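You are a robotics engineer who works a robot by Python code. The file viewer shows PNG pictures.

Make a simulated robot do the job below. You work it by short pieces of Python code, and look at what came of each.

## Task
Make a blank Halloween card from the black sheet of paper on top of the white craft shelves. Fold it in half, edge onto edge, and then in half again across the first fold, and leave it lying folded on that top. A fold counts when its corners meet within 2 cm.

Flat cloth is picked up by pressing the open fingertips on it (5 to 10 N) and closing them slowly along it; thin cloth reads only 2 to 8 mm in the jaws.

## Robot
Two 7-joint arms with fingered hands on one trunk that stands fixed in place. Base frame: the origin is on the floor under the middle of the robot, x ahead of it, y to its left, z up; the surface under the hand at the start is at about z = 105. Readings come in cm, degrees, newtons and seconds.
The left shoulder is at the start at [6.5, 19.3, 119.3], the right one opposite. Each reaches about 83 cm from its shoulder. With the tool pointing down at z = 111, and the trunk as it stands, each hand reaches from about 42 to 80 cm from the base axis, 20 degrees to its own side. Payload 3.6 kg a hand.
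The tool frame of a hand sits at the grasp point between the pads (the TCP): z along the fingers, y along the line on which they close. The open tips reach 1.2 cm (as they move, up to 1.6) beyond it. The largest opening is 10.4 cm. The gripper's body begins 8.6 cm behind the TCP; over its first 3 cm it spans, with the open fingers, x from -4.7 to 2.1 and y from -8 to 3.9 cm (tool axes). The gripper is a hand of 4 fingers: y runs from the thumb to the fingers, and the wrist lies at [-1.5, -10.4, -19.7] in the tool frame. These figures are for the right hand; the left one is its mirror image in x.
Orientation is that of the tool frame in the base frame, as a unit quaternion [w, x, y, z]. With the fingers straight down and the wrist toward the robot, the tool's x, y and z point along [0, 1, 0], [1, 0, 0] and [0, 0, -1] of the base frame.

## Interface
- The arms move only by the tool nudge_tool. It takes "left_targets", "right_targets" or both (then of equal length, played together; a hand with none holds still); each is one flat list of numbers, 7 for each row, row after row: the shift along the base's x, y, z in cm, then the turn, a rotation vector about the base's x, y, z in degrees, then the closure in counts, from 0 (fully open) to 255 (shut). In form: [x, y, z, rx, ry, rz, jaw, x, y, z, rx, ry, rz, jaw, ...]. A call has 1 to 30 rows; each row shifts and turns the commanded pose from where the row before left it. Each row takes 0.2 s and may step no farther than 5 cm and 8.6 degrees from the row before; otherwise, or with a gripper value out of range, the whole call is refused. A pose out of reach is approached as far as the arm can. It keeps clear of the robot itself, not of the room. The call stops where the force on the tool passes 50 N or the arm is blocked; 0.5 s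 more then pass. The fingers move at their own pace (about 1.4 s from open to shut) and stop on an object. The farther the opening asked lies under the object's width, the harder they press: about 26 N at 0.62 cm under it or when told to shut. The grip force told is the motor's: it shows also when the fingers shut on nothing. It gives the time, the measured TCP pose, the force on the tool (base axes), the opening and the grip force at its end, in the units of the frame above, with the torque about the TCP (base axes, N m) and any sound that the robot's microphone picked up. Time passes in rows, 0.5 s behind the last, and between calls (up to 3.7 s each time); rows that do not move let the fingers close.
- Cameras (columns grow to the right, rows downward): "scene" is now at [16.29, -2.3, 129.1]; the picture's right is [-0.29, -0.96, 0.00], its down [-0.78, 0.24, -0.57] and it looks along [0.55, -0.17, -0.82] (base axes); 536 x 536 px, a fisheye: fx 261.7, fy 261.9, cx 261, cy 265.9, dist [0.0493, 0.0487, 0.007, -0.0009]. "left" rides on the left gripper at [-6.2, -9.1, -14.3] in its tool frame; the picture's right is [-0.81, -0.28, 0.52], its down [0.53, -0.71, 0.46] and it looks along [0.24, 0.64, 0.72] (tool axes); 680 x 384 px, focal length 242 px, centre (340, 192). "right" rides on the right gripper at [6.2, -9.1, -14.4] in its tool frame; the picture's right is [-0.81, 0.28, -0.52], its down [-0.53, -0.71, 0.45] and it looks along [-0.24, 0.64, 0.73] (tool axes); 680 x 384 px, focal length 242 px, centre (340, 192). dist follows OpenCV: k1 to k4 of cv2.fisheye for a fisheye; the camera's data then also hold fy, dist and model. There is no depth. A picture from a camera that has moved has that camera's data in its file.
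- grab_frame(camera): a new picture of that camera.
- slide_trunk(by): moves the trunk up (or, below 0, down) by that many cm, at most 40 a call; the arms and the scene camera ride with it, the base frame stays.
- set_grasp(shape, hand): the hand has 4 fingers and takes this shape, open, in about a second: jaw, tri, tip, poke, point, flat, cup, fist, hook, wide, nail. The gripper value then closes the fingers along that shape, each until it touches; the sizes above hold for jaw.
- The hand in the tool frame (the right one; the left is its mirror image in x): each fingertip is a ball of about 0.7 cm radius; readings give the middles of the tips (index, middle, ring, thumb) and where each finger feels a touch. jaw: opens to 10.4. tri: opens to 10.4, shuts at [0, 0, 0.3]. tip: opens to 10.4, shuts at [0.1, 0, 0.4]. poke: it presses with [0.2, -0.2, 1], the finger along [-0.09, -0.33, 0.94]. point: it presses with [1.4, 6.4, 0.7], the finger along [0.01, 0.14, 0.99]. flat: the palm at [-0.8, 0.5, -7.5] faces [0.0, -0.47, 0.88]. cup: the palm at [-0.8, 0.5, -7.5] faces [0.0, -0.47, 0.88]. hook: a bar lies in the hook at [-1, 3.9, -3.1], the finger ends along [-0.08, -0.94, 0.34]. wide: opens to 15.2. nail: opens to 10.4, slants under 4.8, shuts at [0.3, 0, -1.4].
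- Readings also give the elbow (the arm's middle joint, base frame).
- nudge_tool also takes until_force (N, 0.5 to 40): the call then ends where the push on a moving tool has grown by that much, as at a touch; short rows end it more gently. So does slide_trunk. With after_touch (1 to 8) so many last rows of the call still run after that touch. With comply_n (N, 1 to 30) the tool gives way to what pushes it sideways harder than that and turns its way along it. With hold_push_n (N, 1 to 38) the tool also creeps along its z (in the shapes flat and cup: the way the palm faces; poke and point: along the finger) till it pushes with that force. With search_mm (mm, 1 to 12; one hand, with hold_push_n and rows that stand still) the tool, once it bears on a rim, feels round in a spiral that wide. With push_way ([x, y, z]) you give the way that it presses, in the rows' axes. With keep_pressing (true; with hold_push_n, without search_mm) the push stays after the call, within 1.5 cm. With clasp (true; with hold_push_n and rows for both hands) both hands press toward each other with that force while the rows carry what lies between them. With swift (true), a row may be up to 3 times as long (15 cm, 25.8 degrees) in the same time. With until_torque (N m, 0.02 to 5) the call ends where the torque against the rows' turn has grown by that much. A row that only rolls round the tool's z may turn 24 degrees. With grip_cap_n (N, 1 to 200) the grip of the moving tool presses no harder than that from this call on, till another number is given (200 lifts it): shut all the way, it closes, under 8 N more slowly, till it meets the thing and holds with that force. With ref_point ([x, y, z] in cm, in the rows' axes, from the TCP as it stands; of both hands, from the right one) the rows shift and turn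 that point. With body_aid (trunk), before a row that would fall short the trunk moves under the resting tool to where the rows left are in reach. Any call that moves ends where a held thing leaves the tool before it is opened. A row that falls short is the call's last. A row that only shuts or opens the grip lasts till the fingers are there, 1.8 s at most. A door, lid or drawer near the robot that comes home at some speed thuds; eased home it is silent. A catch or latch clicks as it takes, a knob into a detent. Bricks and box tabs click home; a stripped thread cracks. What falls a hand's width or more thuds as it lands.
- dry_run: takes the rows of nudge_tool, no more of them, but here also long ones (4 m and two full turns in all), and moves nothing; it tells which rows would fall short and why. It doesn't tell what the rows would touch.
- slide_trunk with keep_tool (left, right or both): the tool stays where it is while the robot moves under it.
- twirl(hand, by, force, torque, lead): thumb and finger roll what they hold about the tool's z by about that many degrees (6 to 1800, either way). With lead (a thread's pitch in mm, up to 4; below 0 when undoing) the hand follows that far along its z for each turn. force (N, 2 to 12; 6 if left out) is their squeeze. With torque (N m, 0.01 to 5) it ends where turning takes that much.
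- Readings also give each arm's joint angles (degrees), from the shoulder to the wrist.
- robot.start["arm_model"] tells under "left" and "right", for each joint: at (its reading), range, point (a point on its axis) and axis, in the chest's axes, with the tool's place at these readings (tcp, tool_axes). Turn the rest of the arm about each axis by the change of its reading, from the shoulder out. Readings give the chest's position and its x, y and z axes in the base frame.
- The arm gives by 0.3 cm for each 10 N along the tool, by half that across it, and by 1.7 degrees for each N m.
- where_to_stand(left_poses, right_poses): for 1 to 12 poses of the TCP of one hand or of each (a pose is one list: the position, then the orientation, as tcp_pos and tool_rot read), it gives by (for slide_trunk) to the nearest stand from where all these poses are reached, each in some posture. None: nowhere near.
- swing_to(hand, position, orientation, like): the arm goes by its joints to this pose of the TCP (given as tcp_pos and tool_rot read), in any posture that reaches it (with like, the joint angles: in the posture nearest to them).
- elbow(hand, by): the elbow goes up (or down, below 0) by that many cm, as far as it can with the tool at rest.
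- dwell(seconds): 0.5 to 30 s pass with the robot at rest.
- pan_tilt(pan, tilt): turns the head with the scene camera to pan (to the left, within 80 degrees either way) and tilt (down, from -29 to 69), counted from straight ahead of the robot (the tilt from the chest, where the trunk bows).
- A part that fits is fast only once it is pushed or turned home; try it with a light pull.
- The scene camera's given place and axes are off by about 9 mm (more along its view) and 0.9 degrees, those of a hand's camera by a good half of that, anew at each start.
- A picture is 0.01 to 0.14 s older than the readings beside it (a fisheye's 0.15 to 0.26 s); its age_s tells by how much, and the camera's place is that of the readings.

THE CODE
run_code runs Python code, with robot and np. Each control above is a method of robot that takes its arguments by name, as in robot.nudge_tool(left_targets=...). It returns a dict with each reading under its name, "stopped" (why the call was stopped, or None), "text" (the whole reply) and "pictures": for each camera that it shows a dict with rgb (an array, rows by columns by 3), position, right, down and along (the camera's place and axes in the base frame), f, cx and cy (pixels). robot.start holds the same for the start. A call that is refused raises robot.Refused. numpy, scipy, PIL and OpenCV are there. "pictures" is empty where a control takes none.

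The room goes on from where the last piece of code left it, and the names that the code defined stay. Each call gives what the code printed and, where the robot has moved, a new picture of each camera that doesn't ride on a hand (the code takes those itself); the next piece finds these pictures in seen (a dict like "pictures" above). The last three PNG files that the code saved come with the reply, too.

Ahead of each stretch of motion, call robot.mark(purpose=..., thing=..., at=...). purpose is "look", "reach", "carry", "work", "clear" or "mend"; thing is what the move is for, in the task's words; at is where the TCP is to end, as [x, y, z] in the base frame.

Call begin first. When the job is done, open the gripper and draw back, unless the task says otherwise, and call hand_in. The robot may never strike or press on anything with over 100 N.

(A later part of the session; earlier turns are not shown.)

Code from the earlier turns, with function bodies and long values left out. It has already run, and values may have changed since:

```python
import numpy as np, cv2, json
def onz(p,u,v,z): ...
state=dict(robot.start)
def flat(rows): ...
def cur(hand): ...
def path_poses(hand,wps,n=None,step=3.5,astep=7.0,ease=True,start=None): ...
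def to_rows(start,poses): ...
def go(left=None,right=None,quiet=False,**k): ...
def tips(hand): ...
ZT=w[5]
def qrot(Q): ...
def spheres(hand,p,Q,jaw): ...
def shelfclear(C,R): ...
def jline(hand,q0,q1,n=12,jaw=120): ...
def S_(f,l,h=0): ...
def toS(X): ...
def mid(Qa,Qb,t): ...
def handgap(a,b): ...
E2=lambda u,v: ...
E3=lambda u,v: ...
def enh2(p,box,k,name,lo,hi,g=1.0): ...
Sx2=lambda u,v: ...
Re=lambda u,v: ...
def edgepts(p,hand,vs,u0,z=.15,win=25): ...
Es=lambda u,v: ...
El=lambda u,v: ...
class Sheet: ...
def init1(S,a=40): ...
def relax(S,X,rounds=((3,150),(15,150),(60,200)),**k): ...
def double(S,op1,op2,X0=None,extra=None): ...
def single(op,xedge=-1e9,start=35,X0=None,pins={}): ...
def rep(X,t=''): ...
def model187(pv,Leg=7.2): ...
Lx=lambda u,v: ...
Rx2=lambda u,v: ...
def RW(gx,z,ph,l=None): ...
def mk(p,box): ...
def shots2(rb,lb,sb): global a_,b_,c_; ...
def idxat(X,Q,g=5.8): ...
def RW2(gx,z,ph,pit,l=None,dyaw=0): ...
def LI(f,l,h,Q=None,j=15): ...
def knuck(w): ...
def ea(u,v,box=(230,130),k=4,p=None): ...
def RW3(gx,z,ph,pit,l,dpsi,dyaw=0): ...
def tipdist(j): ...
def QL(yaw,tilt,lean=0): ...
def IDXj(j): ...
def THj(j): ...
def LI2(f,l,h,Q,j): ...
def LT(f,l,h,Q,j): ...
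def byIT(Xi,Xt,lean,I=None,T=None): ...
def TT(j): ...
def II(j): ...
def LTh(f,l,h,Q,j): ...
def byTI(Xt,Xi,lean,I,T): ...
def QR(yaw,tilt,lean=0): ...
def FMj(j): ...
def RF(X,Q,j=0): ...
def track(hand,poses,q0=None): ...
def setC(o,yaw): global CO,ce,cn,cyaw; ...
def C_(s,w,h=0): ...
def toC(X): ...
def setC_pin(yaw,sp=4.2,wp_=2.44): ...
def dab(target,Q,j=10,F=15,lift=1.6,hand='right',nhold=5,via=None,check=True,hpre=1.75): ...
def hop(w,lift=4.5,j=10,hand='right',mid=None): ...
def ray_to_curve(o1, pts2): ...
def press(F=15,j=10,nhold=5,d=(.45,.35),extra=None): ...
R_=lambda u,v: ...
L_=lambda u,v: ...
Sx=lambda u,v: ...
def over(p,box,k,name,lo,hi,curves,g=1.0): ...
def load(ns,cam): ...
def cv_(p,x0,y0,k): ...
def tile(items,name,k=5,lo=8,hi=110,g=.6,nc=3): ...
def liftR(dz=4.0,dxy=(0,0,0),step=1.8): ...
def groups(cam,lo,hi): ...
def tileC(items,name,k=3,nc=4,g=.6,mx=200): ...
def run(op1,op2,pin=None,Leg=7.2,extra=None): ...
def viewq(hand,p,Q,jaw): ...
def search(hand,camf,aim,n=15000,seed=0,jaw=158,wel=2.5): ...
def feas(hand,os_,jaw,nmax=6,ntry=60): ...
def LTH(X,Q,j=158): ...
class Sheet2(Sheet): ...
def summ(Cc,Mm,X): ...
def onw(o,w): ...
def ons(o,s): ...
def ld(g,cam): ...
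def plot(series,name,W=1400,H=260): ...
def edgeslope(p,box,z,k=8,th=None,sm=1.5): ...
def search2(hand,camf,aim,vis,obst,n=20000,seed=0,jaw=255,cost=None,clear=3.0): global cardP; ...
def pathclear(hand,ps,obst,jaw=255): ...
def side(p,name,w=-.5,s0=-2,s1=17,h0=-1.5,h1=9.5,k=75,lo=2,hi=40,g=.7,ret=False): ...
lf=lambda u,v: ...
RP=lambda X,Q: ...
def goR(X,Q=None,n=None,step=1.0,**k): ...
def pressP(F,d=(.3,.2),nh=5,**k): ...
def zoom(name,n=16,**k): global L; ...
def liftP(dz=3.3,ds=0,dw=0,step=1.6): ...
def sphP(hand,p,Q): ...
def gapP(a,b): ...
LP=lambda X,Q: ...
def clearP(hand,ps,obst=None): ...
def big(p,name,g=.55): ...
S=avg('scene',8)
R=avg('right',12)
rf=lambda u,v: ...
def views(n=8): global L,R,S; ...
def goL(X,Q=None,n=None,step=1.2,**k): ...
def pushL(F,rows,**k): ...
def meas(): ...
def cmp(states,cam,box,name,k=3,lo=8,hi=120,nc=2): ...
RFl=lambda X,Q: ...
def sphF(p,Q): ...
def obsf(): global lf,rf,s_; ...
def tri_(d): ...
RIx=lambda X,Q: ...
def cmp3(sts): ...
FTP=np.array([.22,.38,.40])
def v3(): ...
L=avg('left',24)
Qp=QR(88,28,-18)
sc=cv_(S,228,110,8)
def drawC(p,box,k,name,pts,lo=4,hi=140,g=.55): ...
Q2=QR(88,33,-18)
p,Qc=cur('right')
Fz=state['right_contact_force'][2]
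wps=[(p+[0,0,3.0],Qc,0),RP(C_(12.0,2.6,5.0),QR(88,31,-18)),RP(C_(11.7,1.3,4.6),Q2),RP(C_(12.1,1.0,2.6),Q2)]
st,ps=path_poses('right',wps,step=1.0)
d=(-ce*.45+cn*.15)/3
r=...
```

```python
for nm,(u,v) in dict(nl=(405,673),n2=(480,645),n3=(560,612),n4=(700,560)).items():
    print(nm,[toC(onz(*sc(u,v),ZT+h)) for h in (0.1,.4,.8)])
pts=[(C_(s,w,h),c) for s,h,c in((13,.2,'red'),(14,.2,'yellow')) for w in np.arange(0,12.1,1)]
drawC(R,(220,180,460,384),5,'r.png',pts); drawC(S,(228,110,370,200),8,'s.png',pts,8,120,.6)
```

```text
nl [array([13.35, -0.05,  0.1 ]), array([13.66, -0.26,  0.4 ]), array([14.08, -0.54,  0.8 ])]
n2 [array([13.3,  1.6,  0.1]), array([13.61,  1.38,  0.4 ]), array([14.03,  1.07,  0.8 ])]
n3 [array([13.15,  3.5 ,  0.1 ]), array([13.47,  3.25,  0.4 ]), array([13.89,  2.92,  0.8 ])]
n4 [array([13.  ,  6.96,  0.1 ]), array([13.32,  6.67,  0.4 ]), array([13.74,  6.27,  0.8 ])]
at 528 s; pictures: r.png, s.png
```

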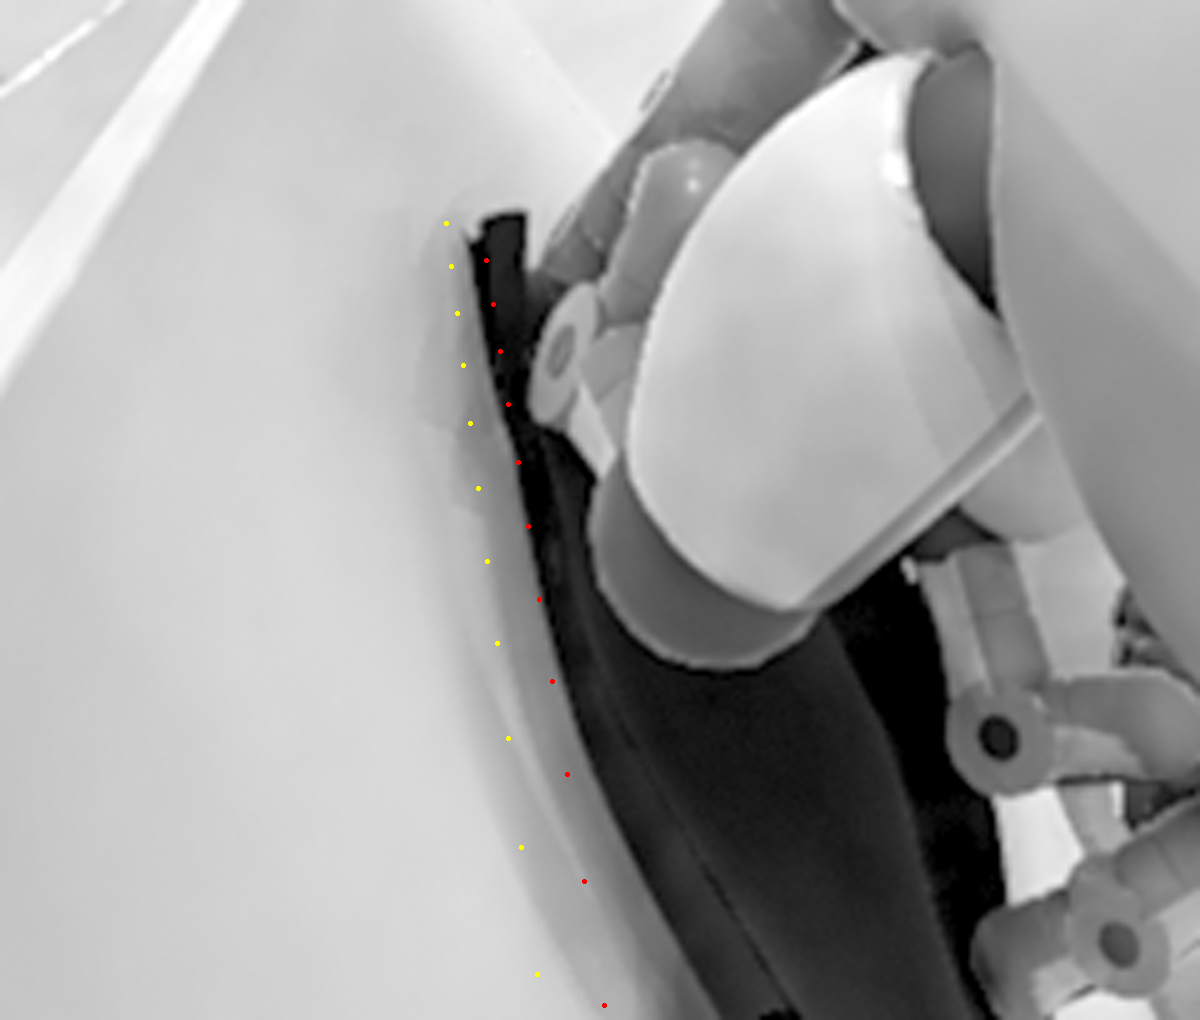

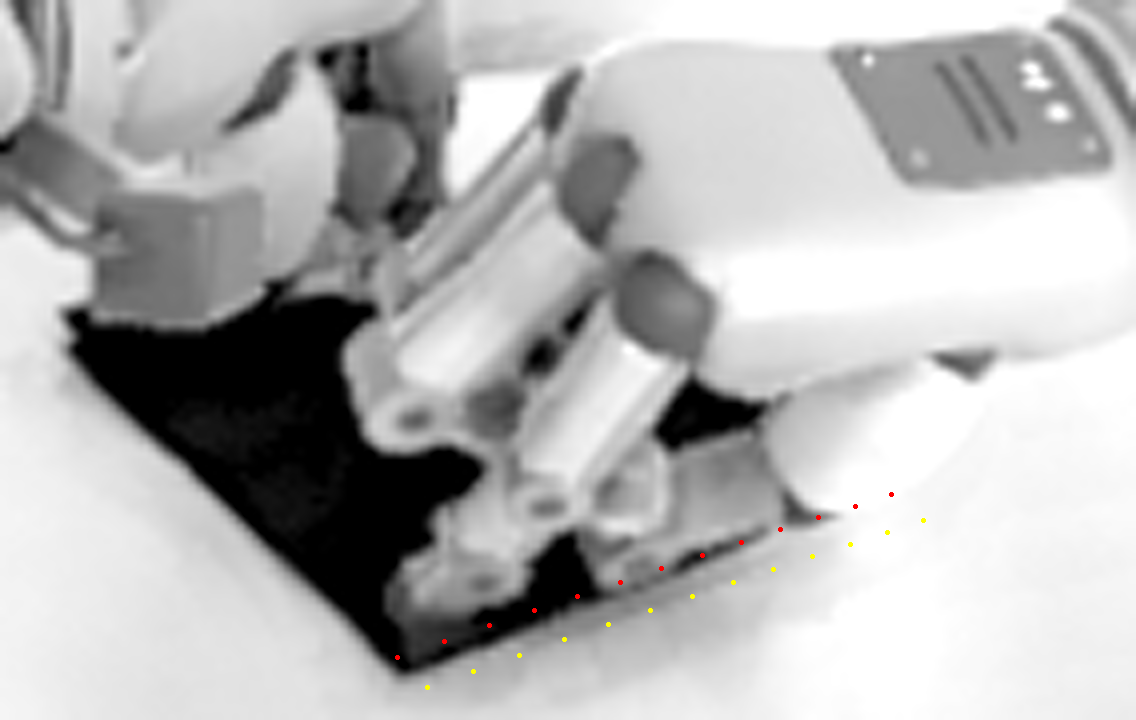

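```python
def dab(s,w,Q,F=18,lift=2.2,hpre=1.75,nh=3):
    p,Qc=cur('right'); Fz=max(0,state['right_contact_force'][2]); t=toC(tips('right')[0])
    off=tips('right')[0]-(p+Qc@FTP)   # finger give
    top=RP(C_((t[0]+s)/2,(t[1]+w)/2,1+lift+.3),Q)
    wps=[(p+[0,0,lift*.8],Qc,0),top,RP(C_(s,w,1+lift*.8),Q),RP(C_(s,w,hpre),Q)]
    g=min(gapP(cur('left'),x) for x in wps)
    assert g>.3,g
    st,ps=path_poses('right',wps,step=1.3)
    go(right=to_rows((p-[0,0,.03*Fz],Qc),ps),quiet=True)
    r=go(right=[[0,0,-x,0,0,0,0] for x in (.4,.3)]+[[0]*7]*nh,hold_push_n=F,push_way=[0,0,-1],keep_pressing=True,quiet=True)
    print(r['time'],r['stopped'],'gap',g,state['right_mean force'],state['left_contact_force'],toC(tips('right')[0]),toC(tips('left')[0]))
robot.mark(purpose='work',thing='second fold of the black sheet',at=list(RP(C_(13.0,2.8,1.0),Q2)[0]))
dab(13.05,.75,Q2,lift=1.2)
dab(13.0,2.7,QR(88,30,-18),lift=1.8)
v3(); enh2(R,(180,60,460,384),3.5,'r.png',4,140,.55); enh2(L,(200,130,680,384),2.5,'l.png',1,60,.6)
```

```text
531.3 None gap 1.0 [0.41, -4.02, 17.55] [0.6, -0.3, 13.8] [13.28  0.92  0.77] [1.54 7.42 1.09]
534.4 None gap 1.0 [0.06, -3.75, 19.6] [1.9, -0.5, 14.4] [12.8   2.6   0.91] [1.62 7.44 0.94]
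at 534 s; pictures: scene, s.png, r.png, l.png
```

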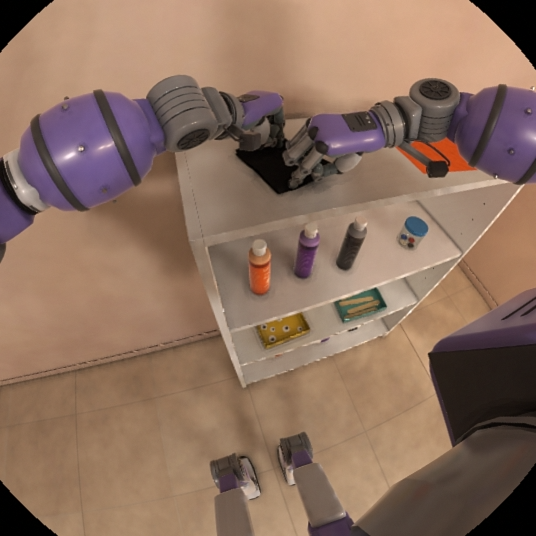

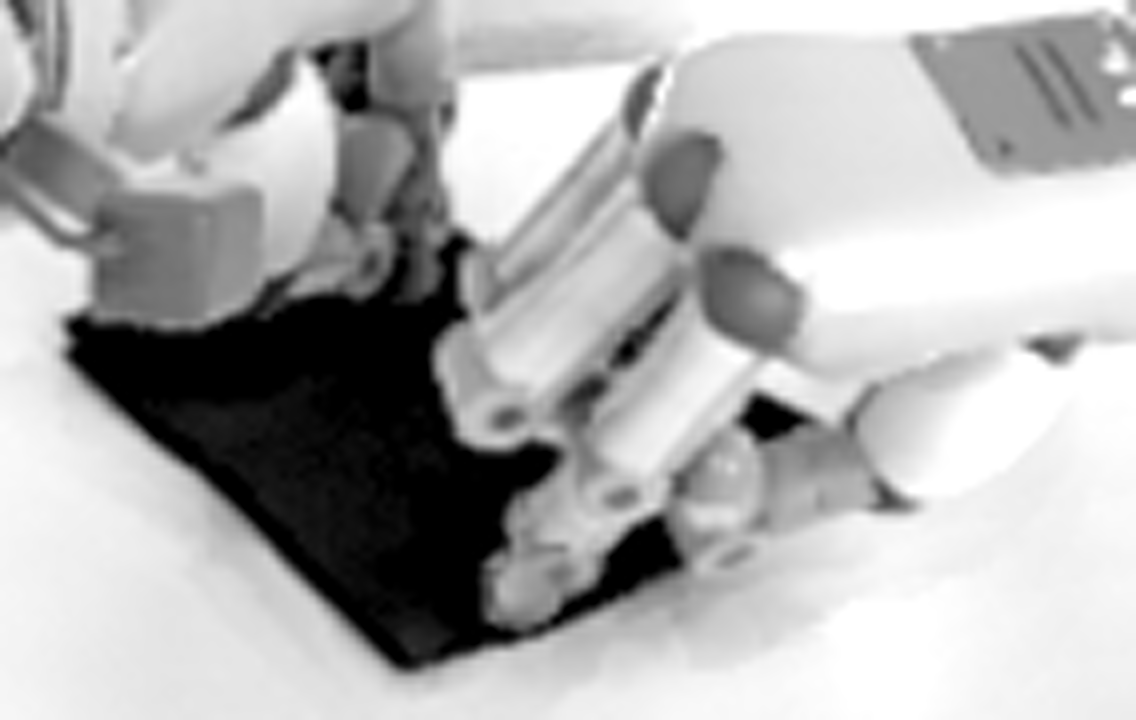

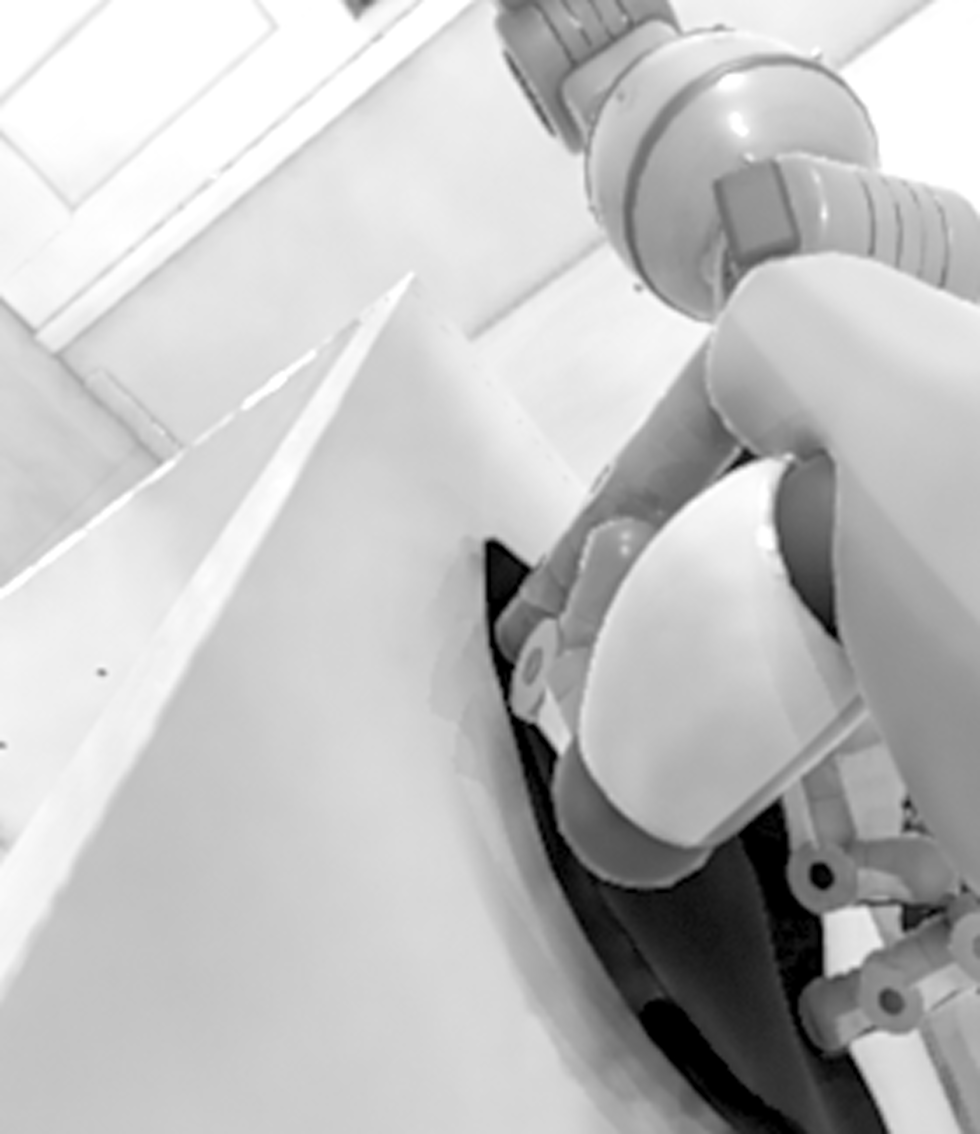

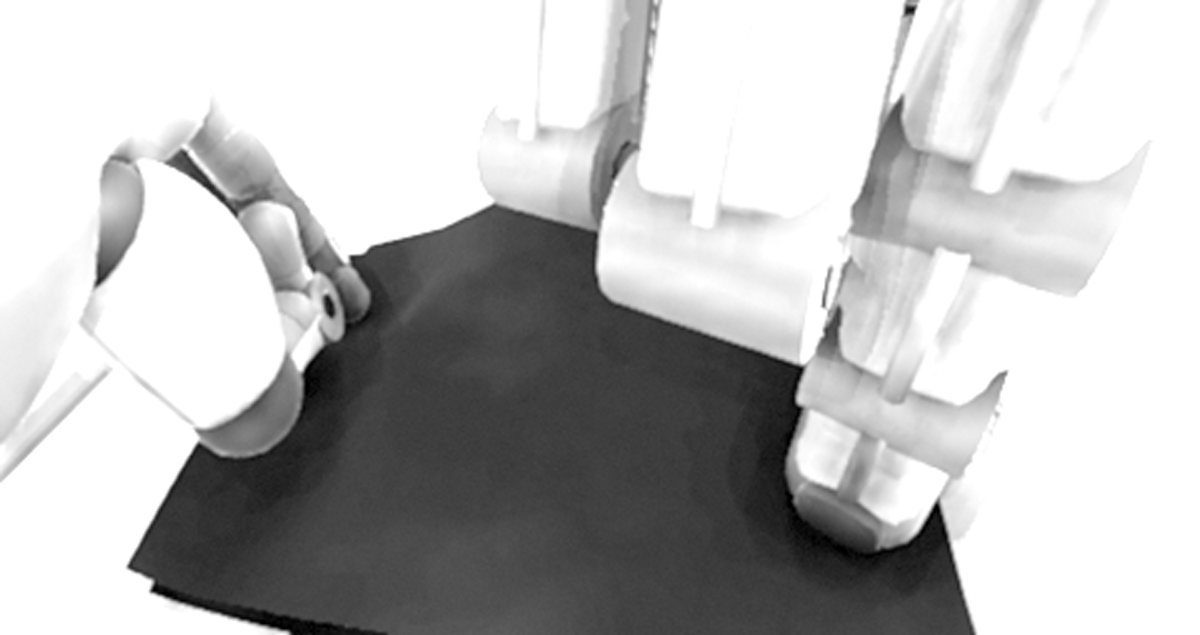

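```python
robot.mark(purpose='work',thing='second fold of the black sheet',at=list(RP(C_(12.8,6.5,1.0),Qp)[0]))
dab(12.95,4.6,Qp,lift=2.2)
dab(12.85,6.5,Qp,lift=2.4)
v3(); enh2(R,(180,60,460,384),3.5,'r.png',4,140,.55); enh2(L,(200,130,680,384),2.5,'l.png',1,60,.6)
```

```text
537.2 None gap 2.0 [-0.99, -2.81, 18.62] [1.1, -0.7, 13.8] [13.17  4.99  0.93] [1.55 7.49 0.9 ]
540.4 None gap 3.9 [-0.22, -2.32, 18.8] [2.1, -1.4, 13.9] [12.87  6.73  0.82] [1.43 7.43 1.  ]
at 540 s; pictures: scene, s.png, r.png, l.png
```

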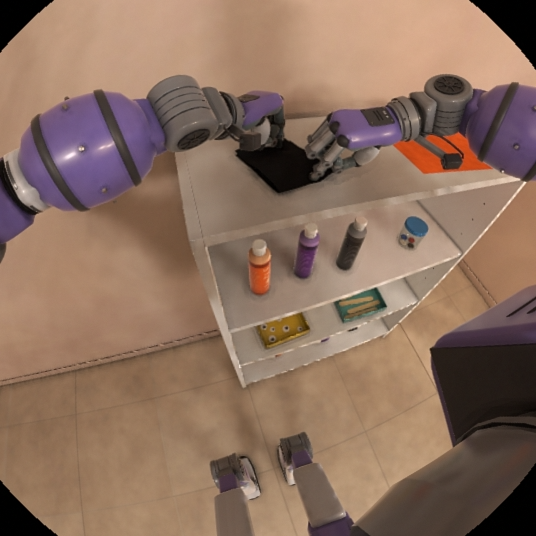

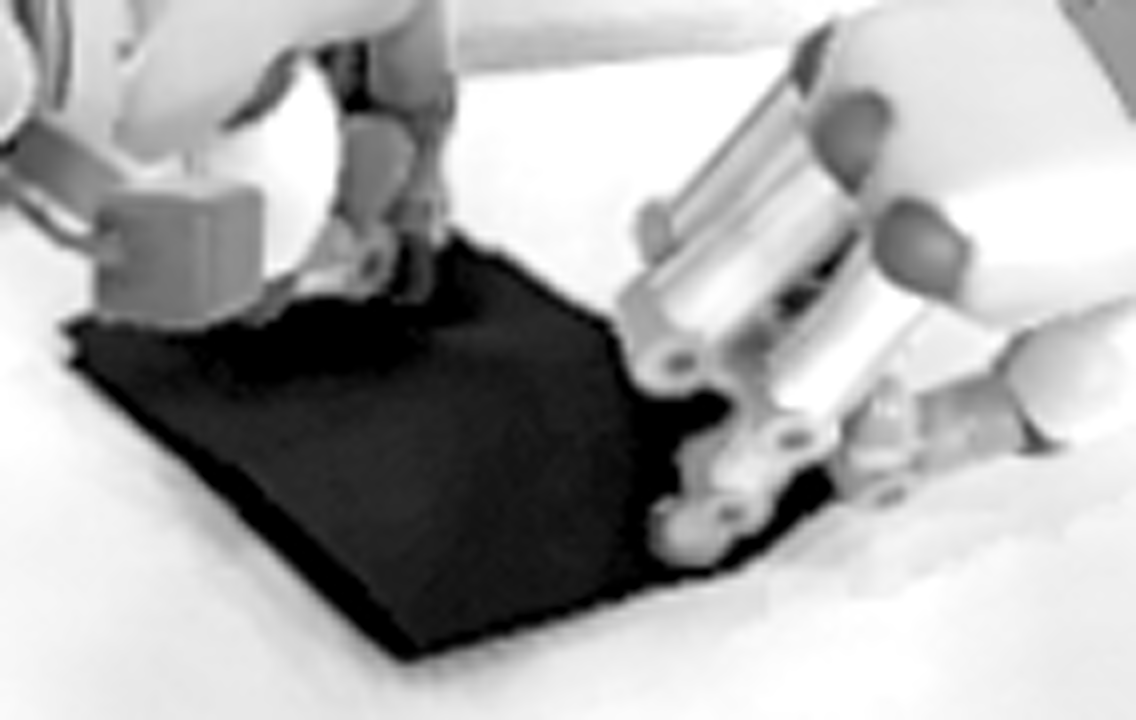

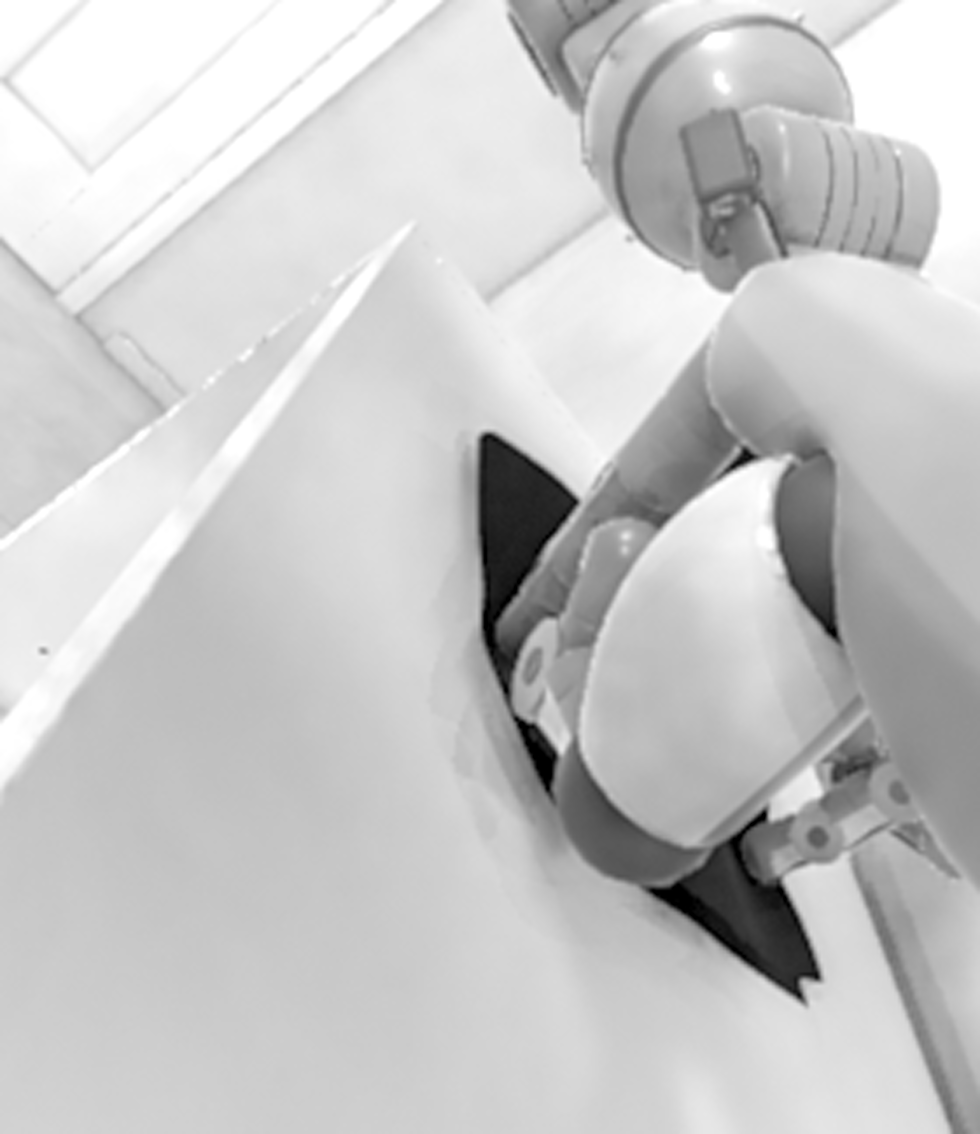

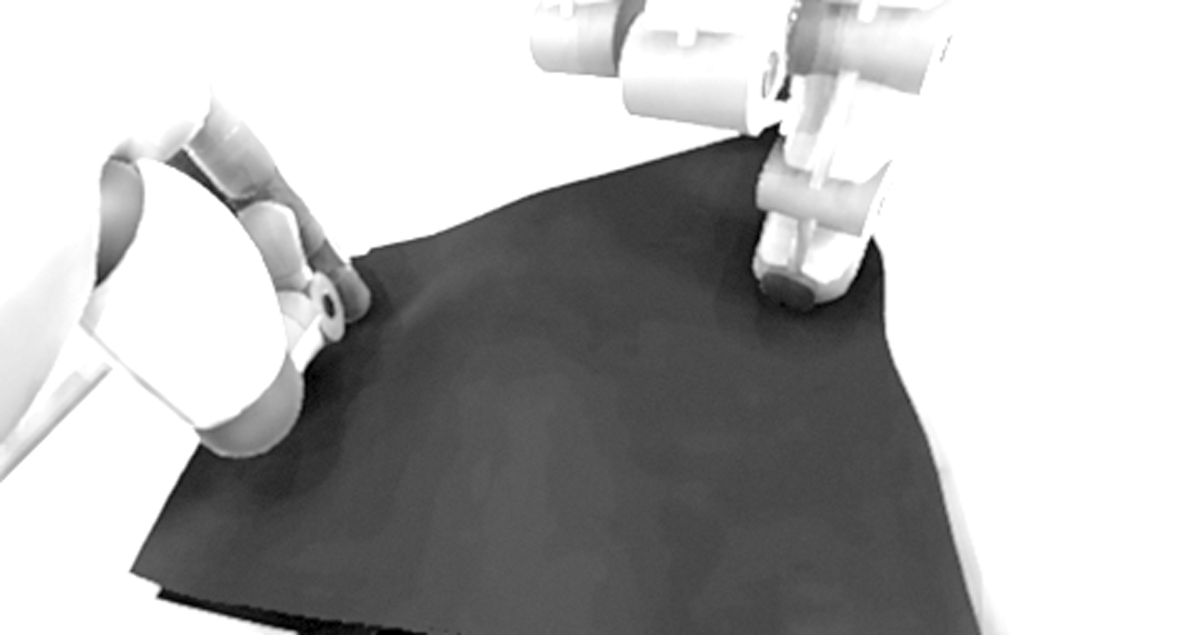

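```python
robot.mark(purpose='work',thing='second fold of the black sheet',at=list(RP(C_(12.6,10.2,1.0),Qp)[0]))
dab(12.75,8.3,Qp,lift=2.6)
v3(); enh2(R,(180,60,460,384),3.5,'r.png',4,140,.55); enh2(L,(200,130,680,384),2.5,'l.png',1,60,.6)
```

```text
543.6 None gap 5.7 [-0.32, -4.2, 19.98] [1.3, -1.0, 14.4] [12.85  8.59  0.98] [1.47 7.44 0.98]
at 544 s; pictures: scene, s.png, r.png, l.png
```

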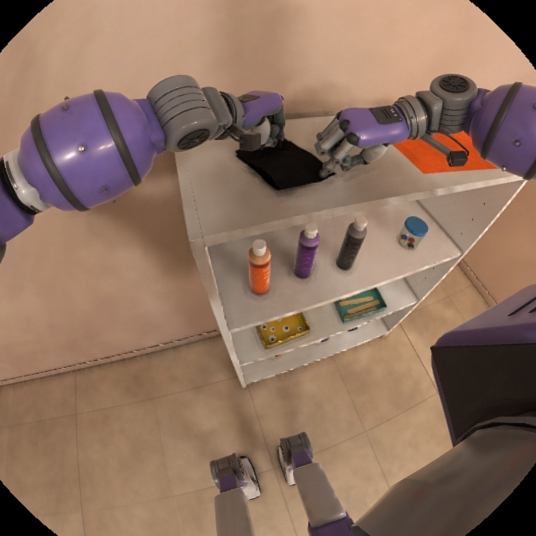

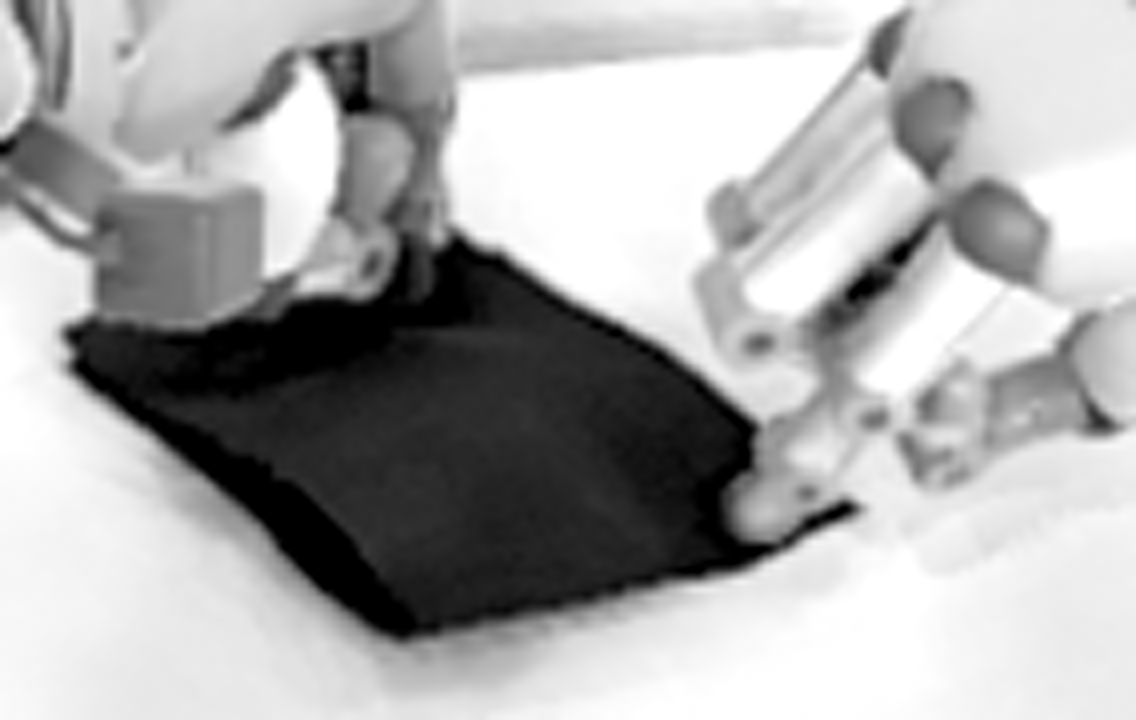

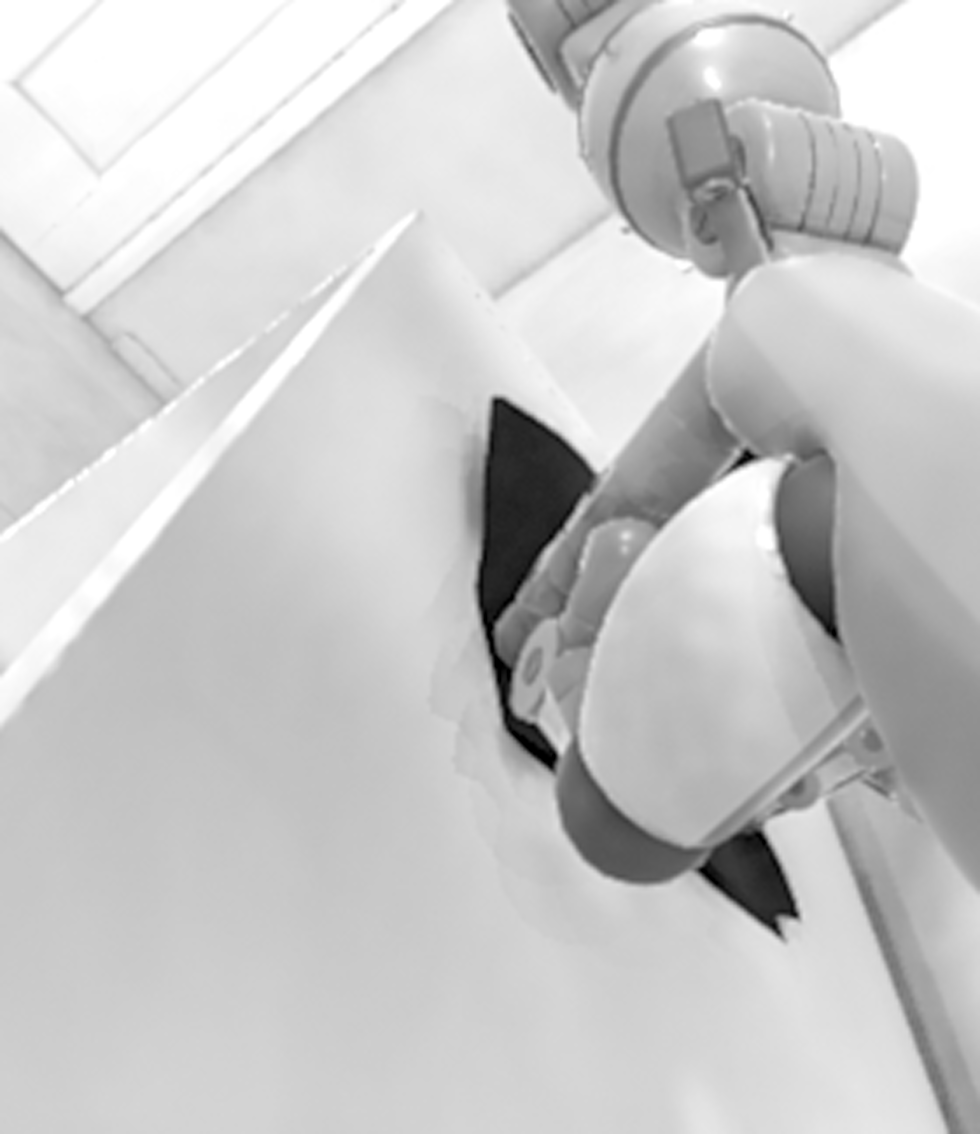

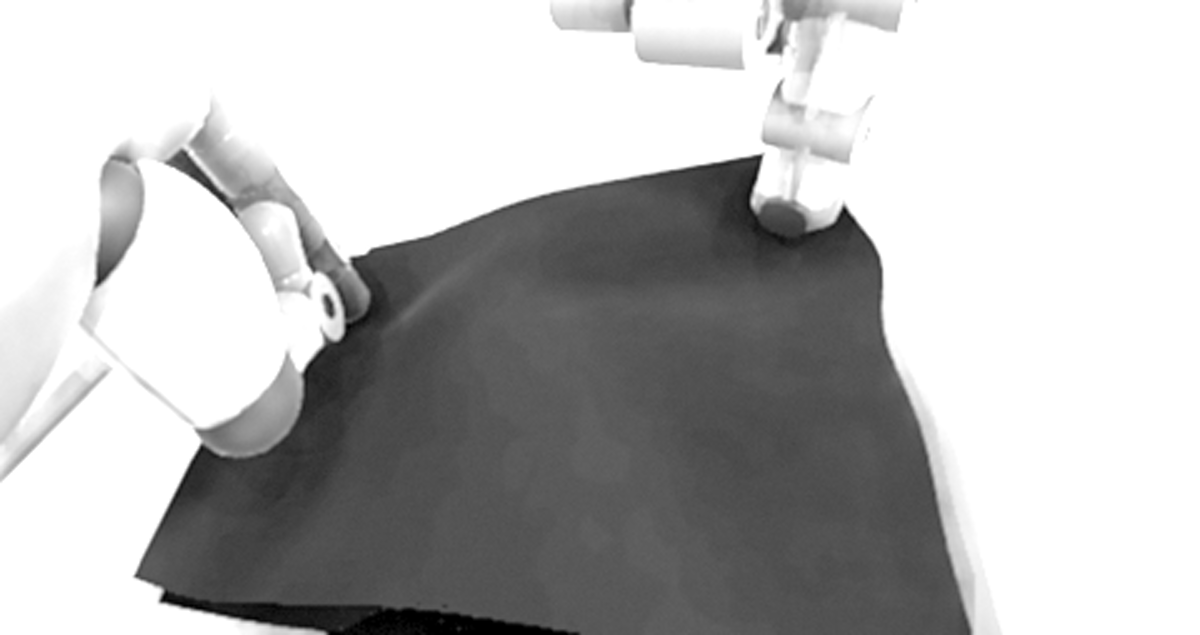

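```python
print([toC(onz(*sc(858,508),ZT+h)) for h in (0.2,.5,.8)])
dab(12.65,10.15,Qp,lift=2.6,F=20,nh=4)
v3(); enh2(R,(180,60,460,384),3.5,'r.png',4,140,.55); enh2(L,(200,130,680,384),2.5,'l.png',1,60,.6)
```

```text
[array([13.07, 11.01,  0.2 ]), array([13.39, 10.66,  0.5 ]), array([13.71, 10.31,  0.8 ])]
546.8 None gap 7.4 [-1.76, -4.23, 22.23] [0.7, -2.5, 12.6] [12.61 10.33  0.89] [1.55 7.52 1.03]
at 547 s; pictures: scene, s.png, r.png, l.png
```

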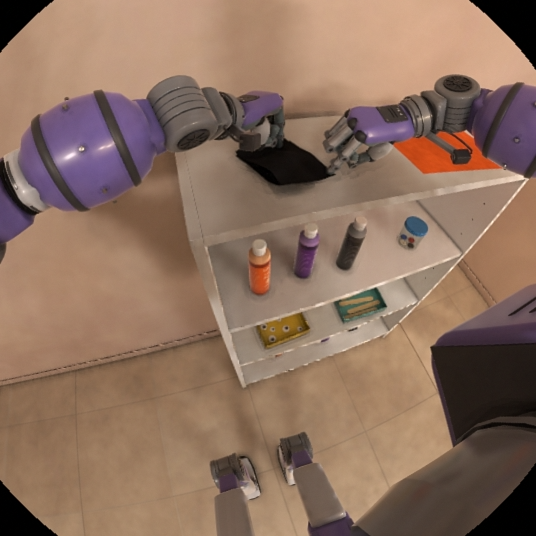

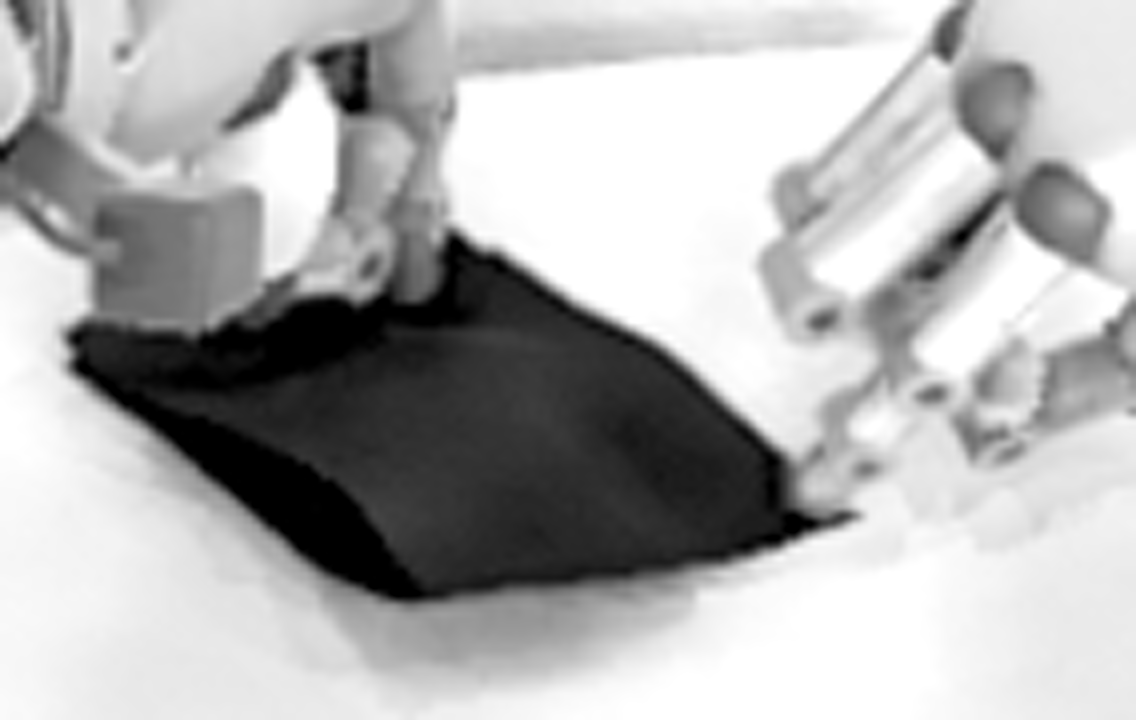

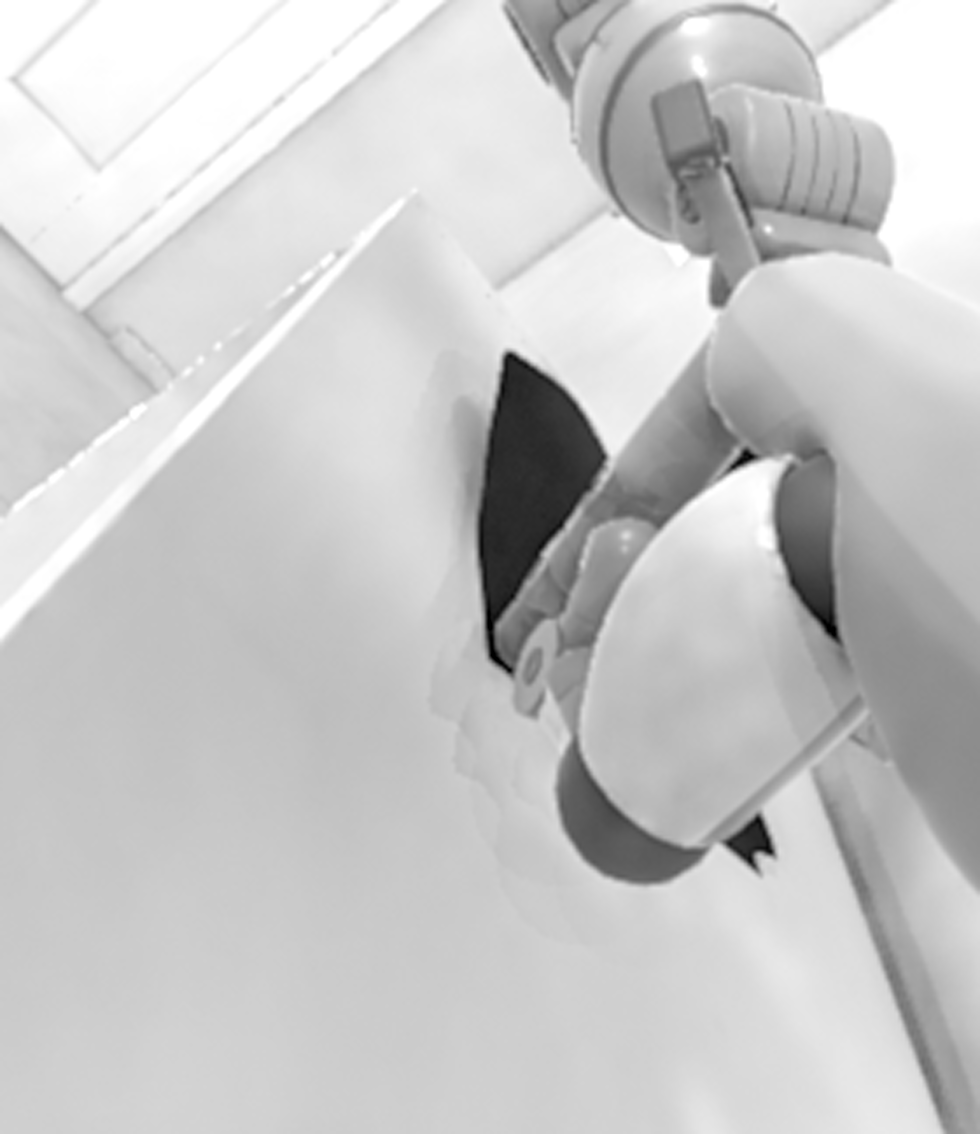

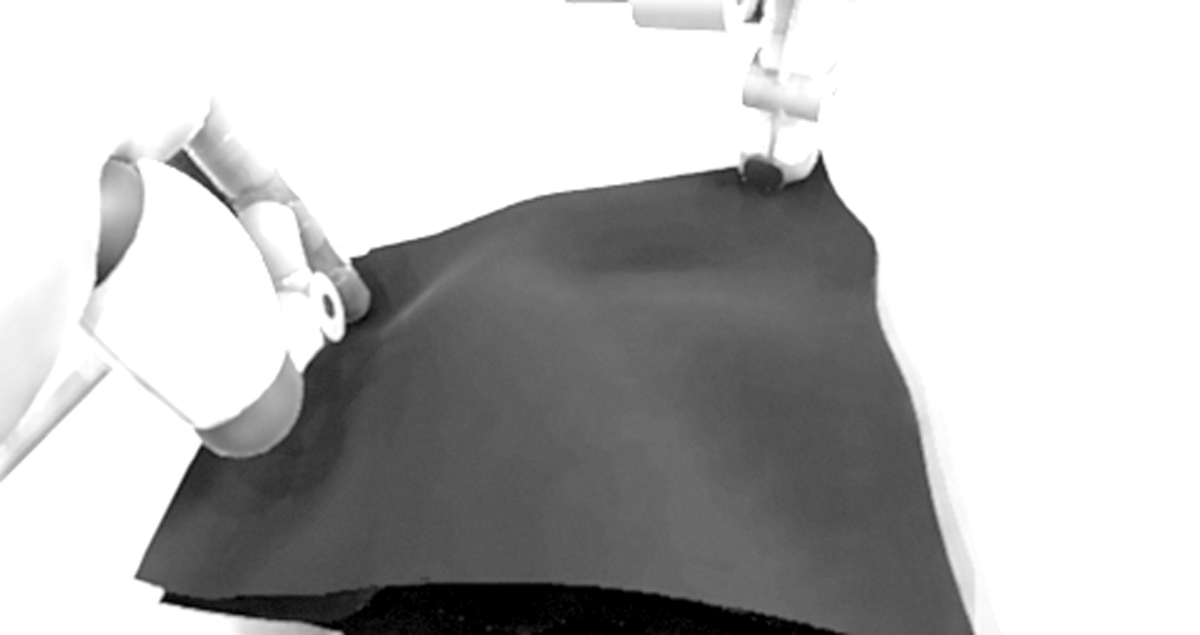

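```python
p,Qc=cur('left')
robot.mark(purpose='clear',thing='folded black card',at=list(p+[0,1.5,8]))
Fz=state['left_contact_force'][2]
wps=[(p+[0,0,2.5],Qc,0),(p+[-.5,0.3,5.5],Qc,0),(p+[-.5,1.5,8],Qc,0)]
st,ps=path_poses('left',wps,step=1.0)
rows=to_rows((p-[0,0,.03*Fz],Qc),ps)
print(robot.dry_run(left_targets=flat(rows))['text'][:300])
r=go(left=rows,quiet=True); print(r['time'],r['stopped'],state['left_contact_force'],state['right_contact_force'],toC(tips('left')[0]))
v3(); enh2(R,(180,60,460,384),3.5,'r.png',4,140,.55); enh2(L,(200,130,680,384),2.5,'l.png',1,60,.6)
```

```text
every row is in reach
left fingertips at the last pose, as now bent (base frame): [[56.6, -17.2, 113.2], [56.5, -14.5, 117.3], [57.3, -12.9, 117.7], [55.5, -15.7, 116.9]]
550.2 None [0.2, 0.1, 0.3] [-3.6, -2.7, 19.5] [1.3  6.29 8.24]
at 550 s; pictures: scene, s.png, r.png, l.png
```

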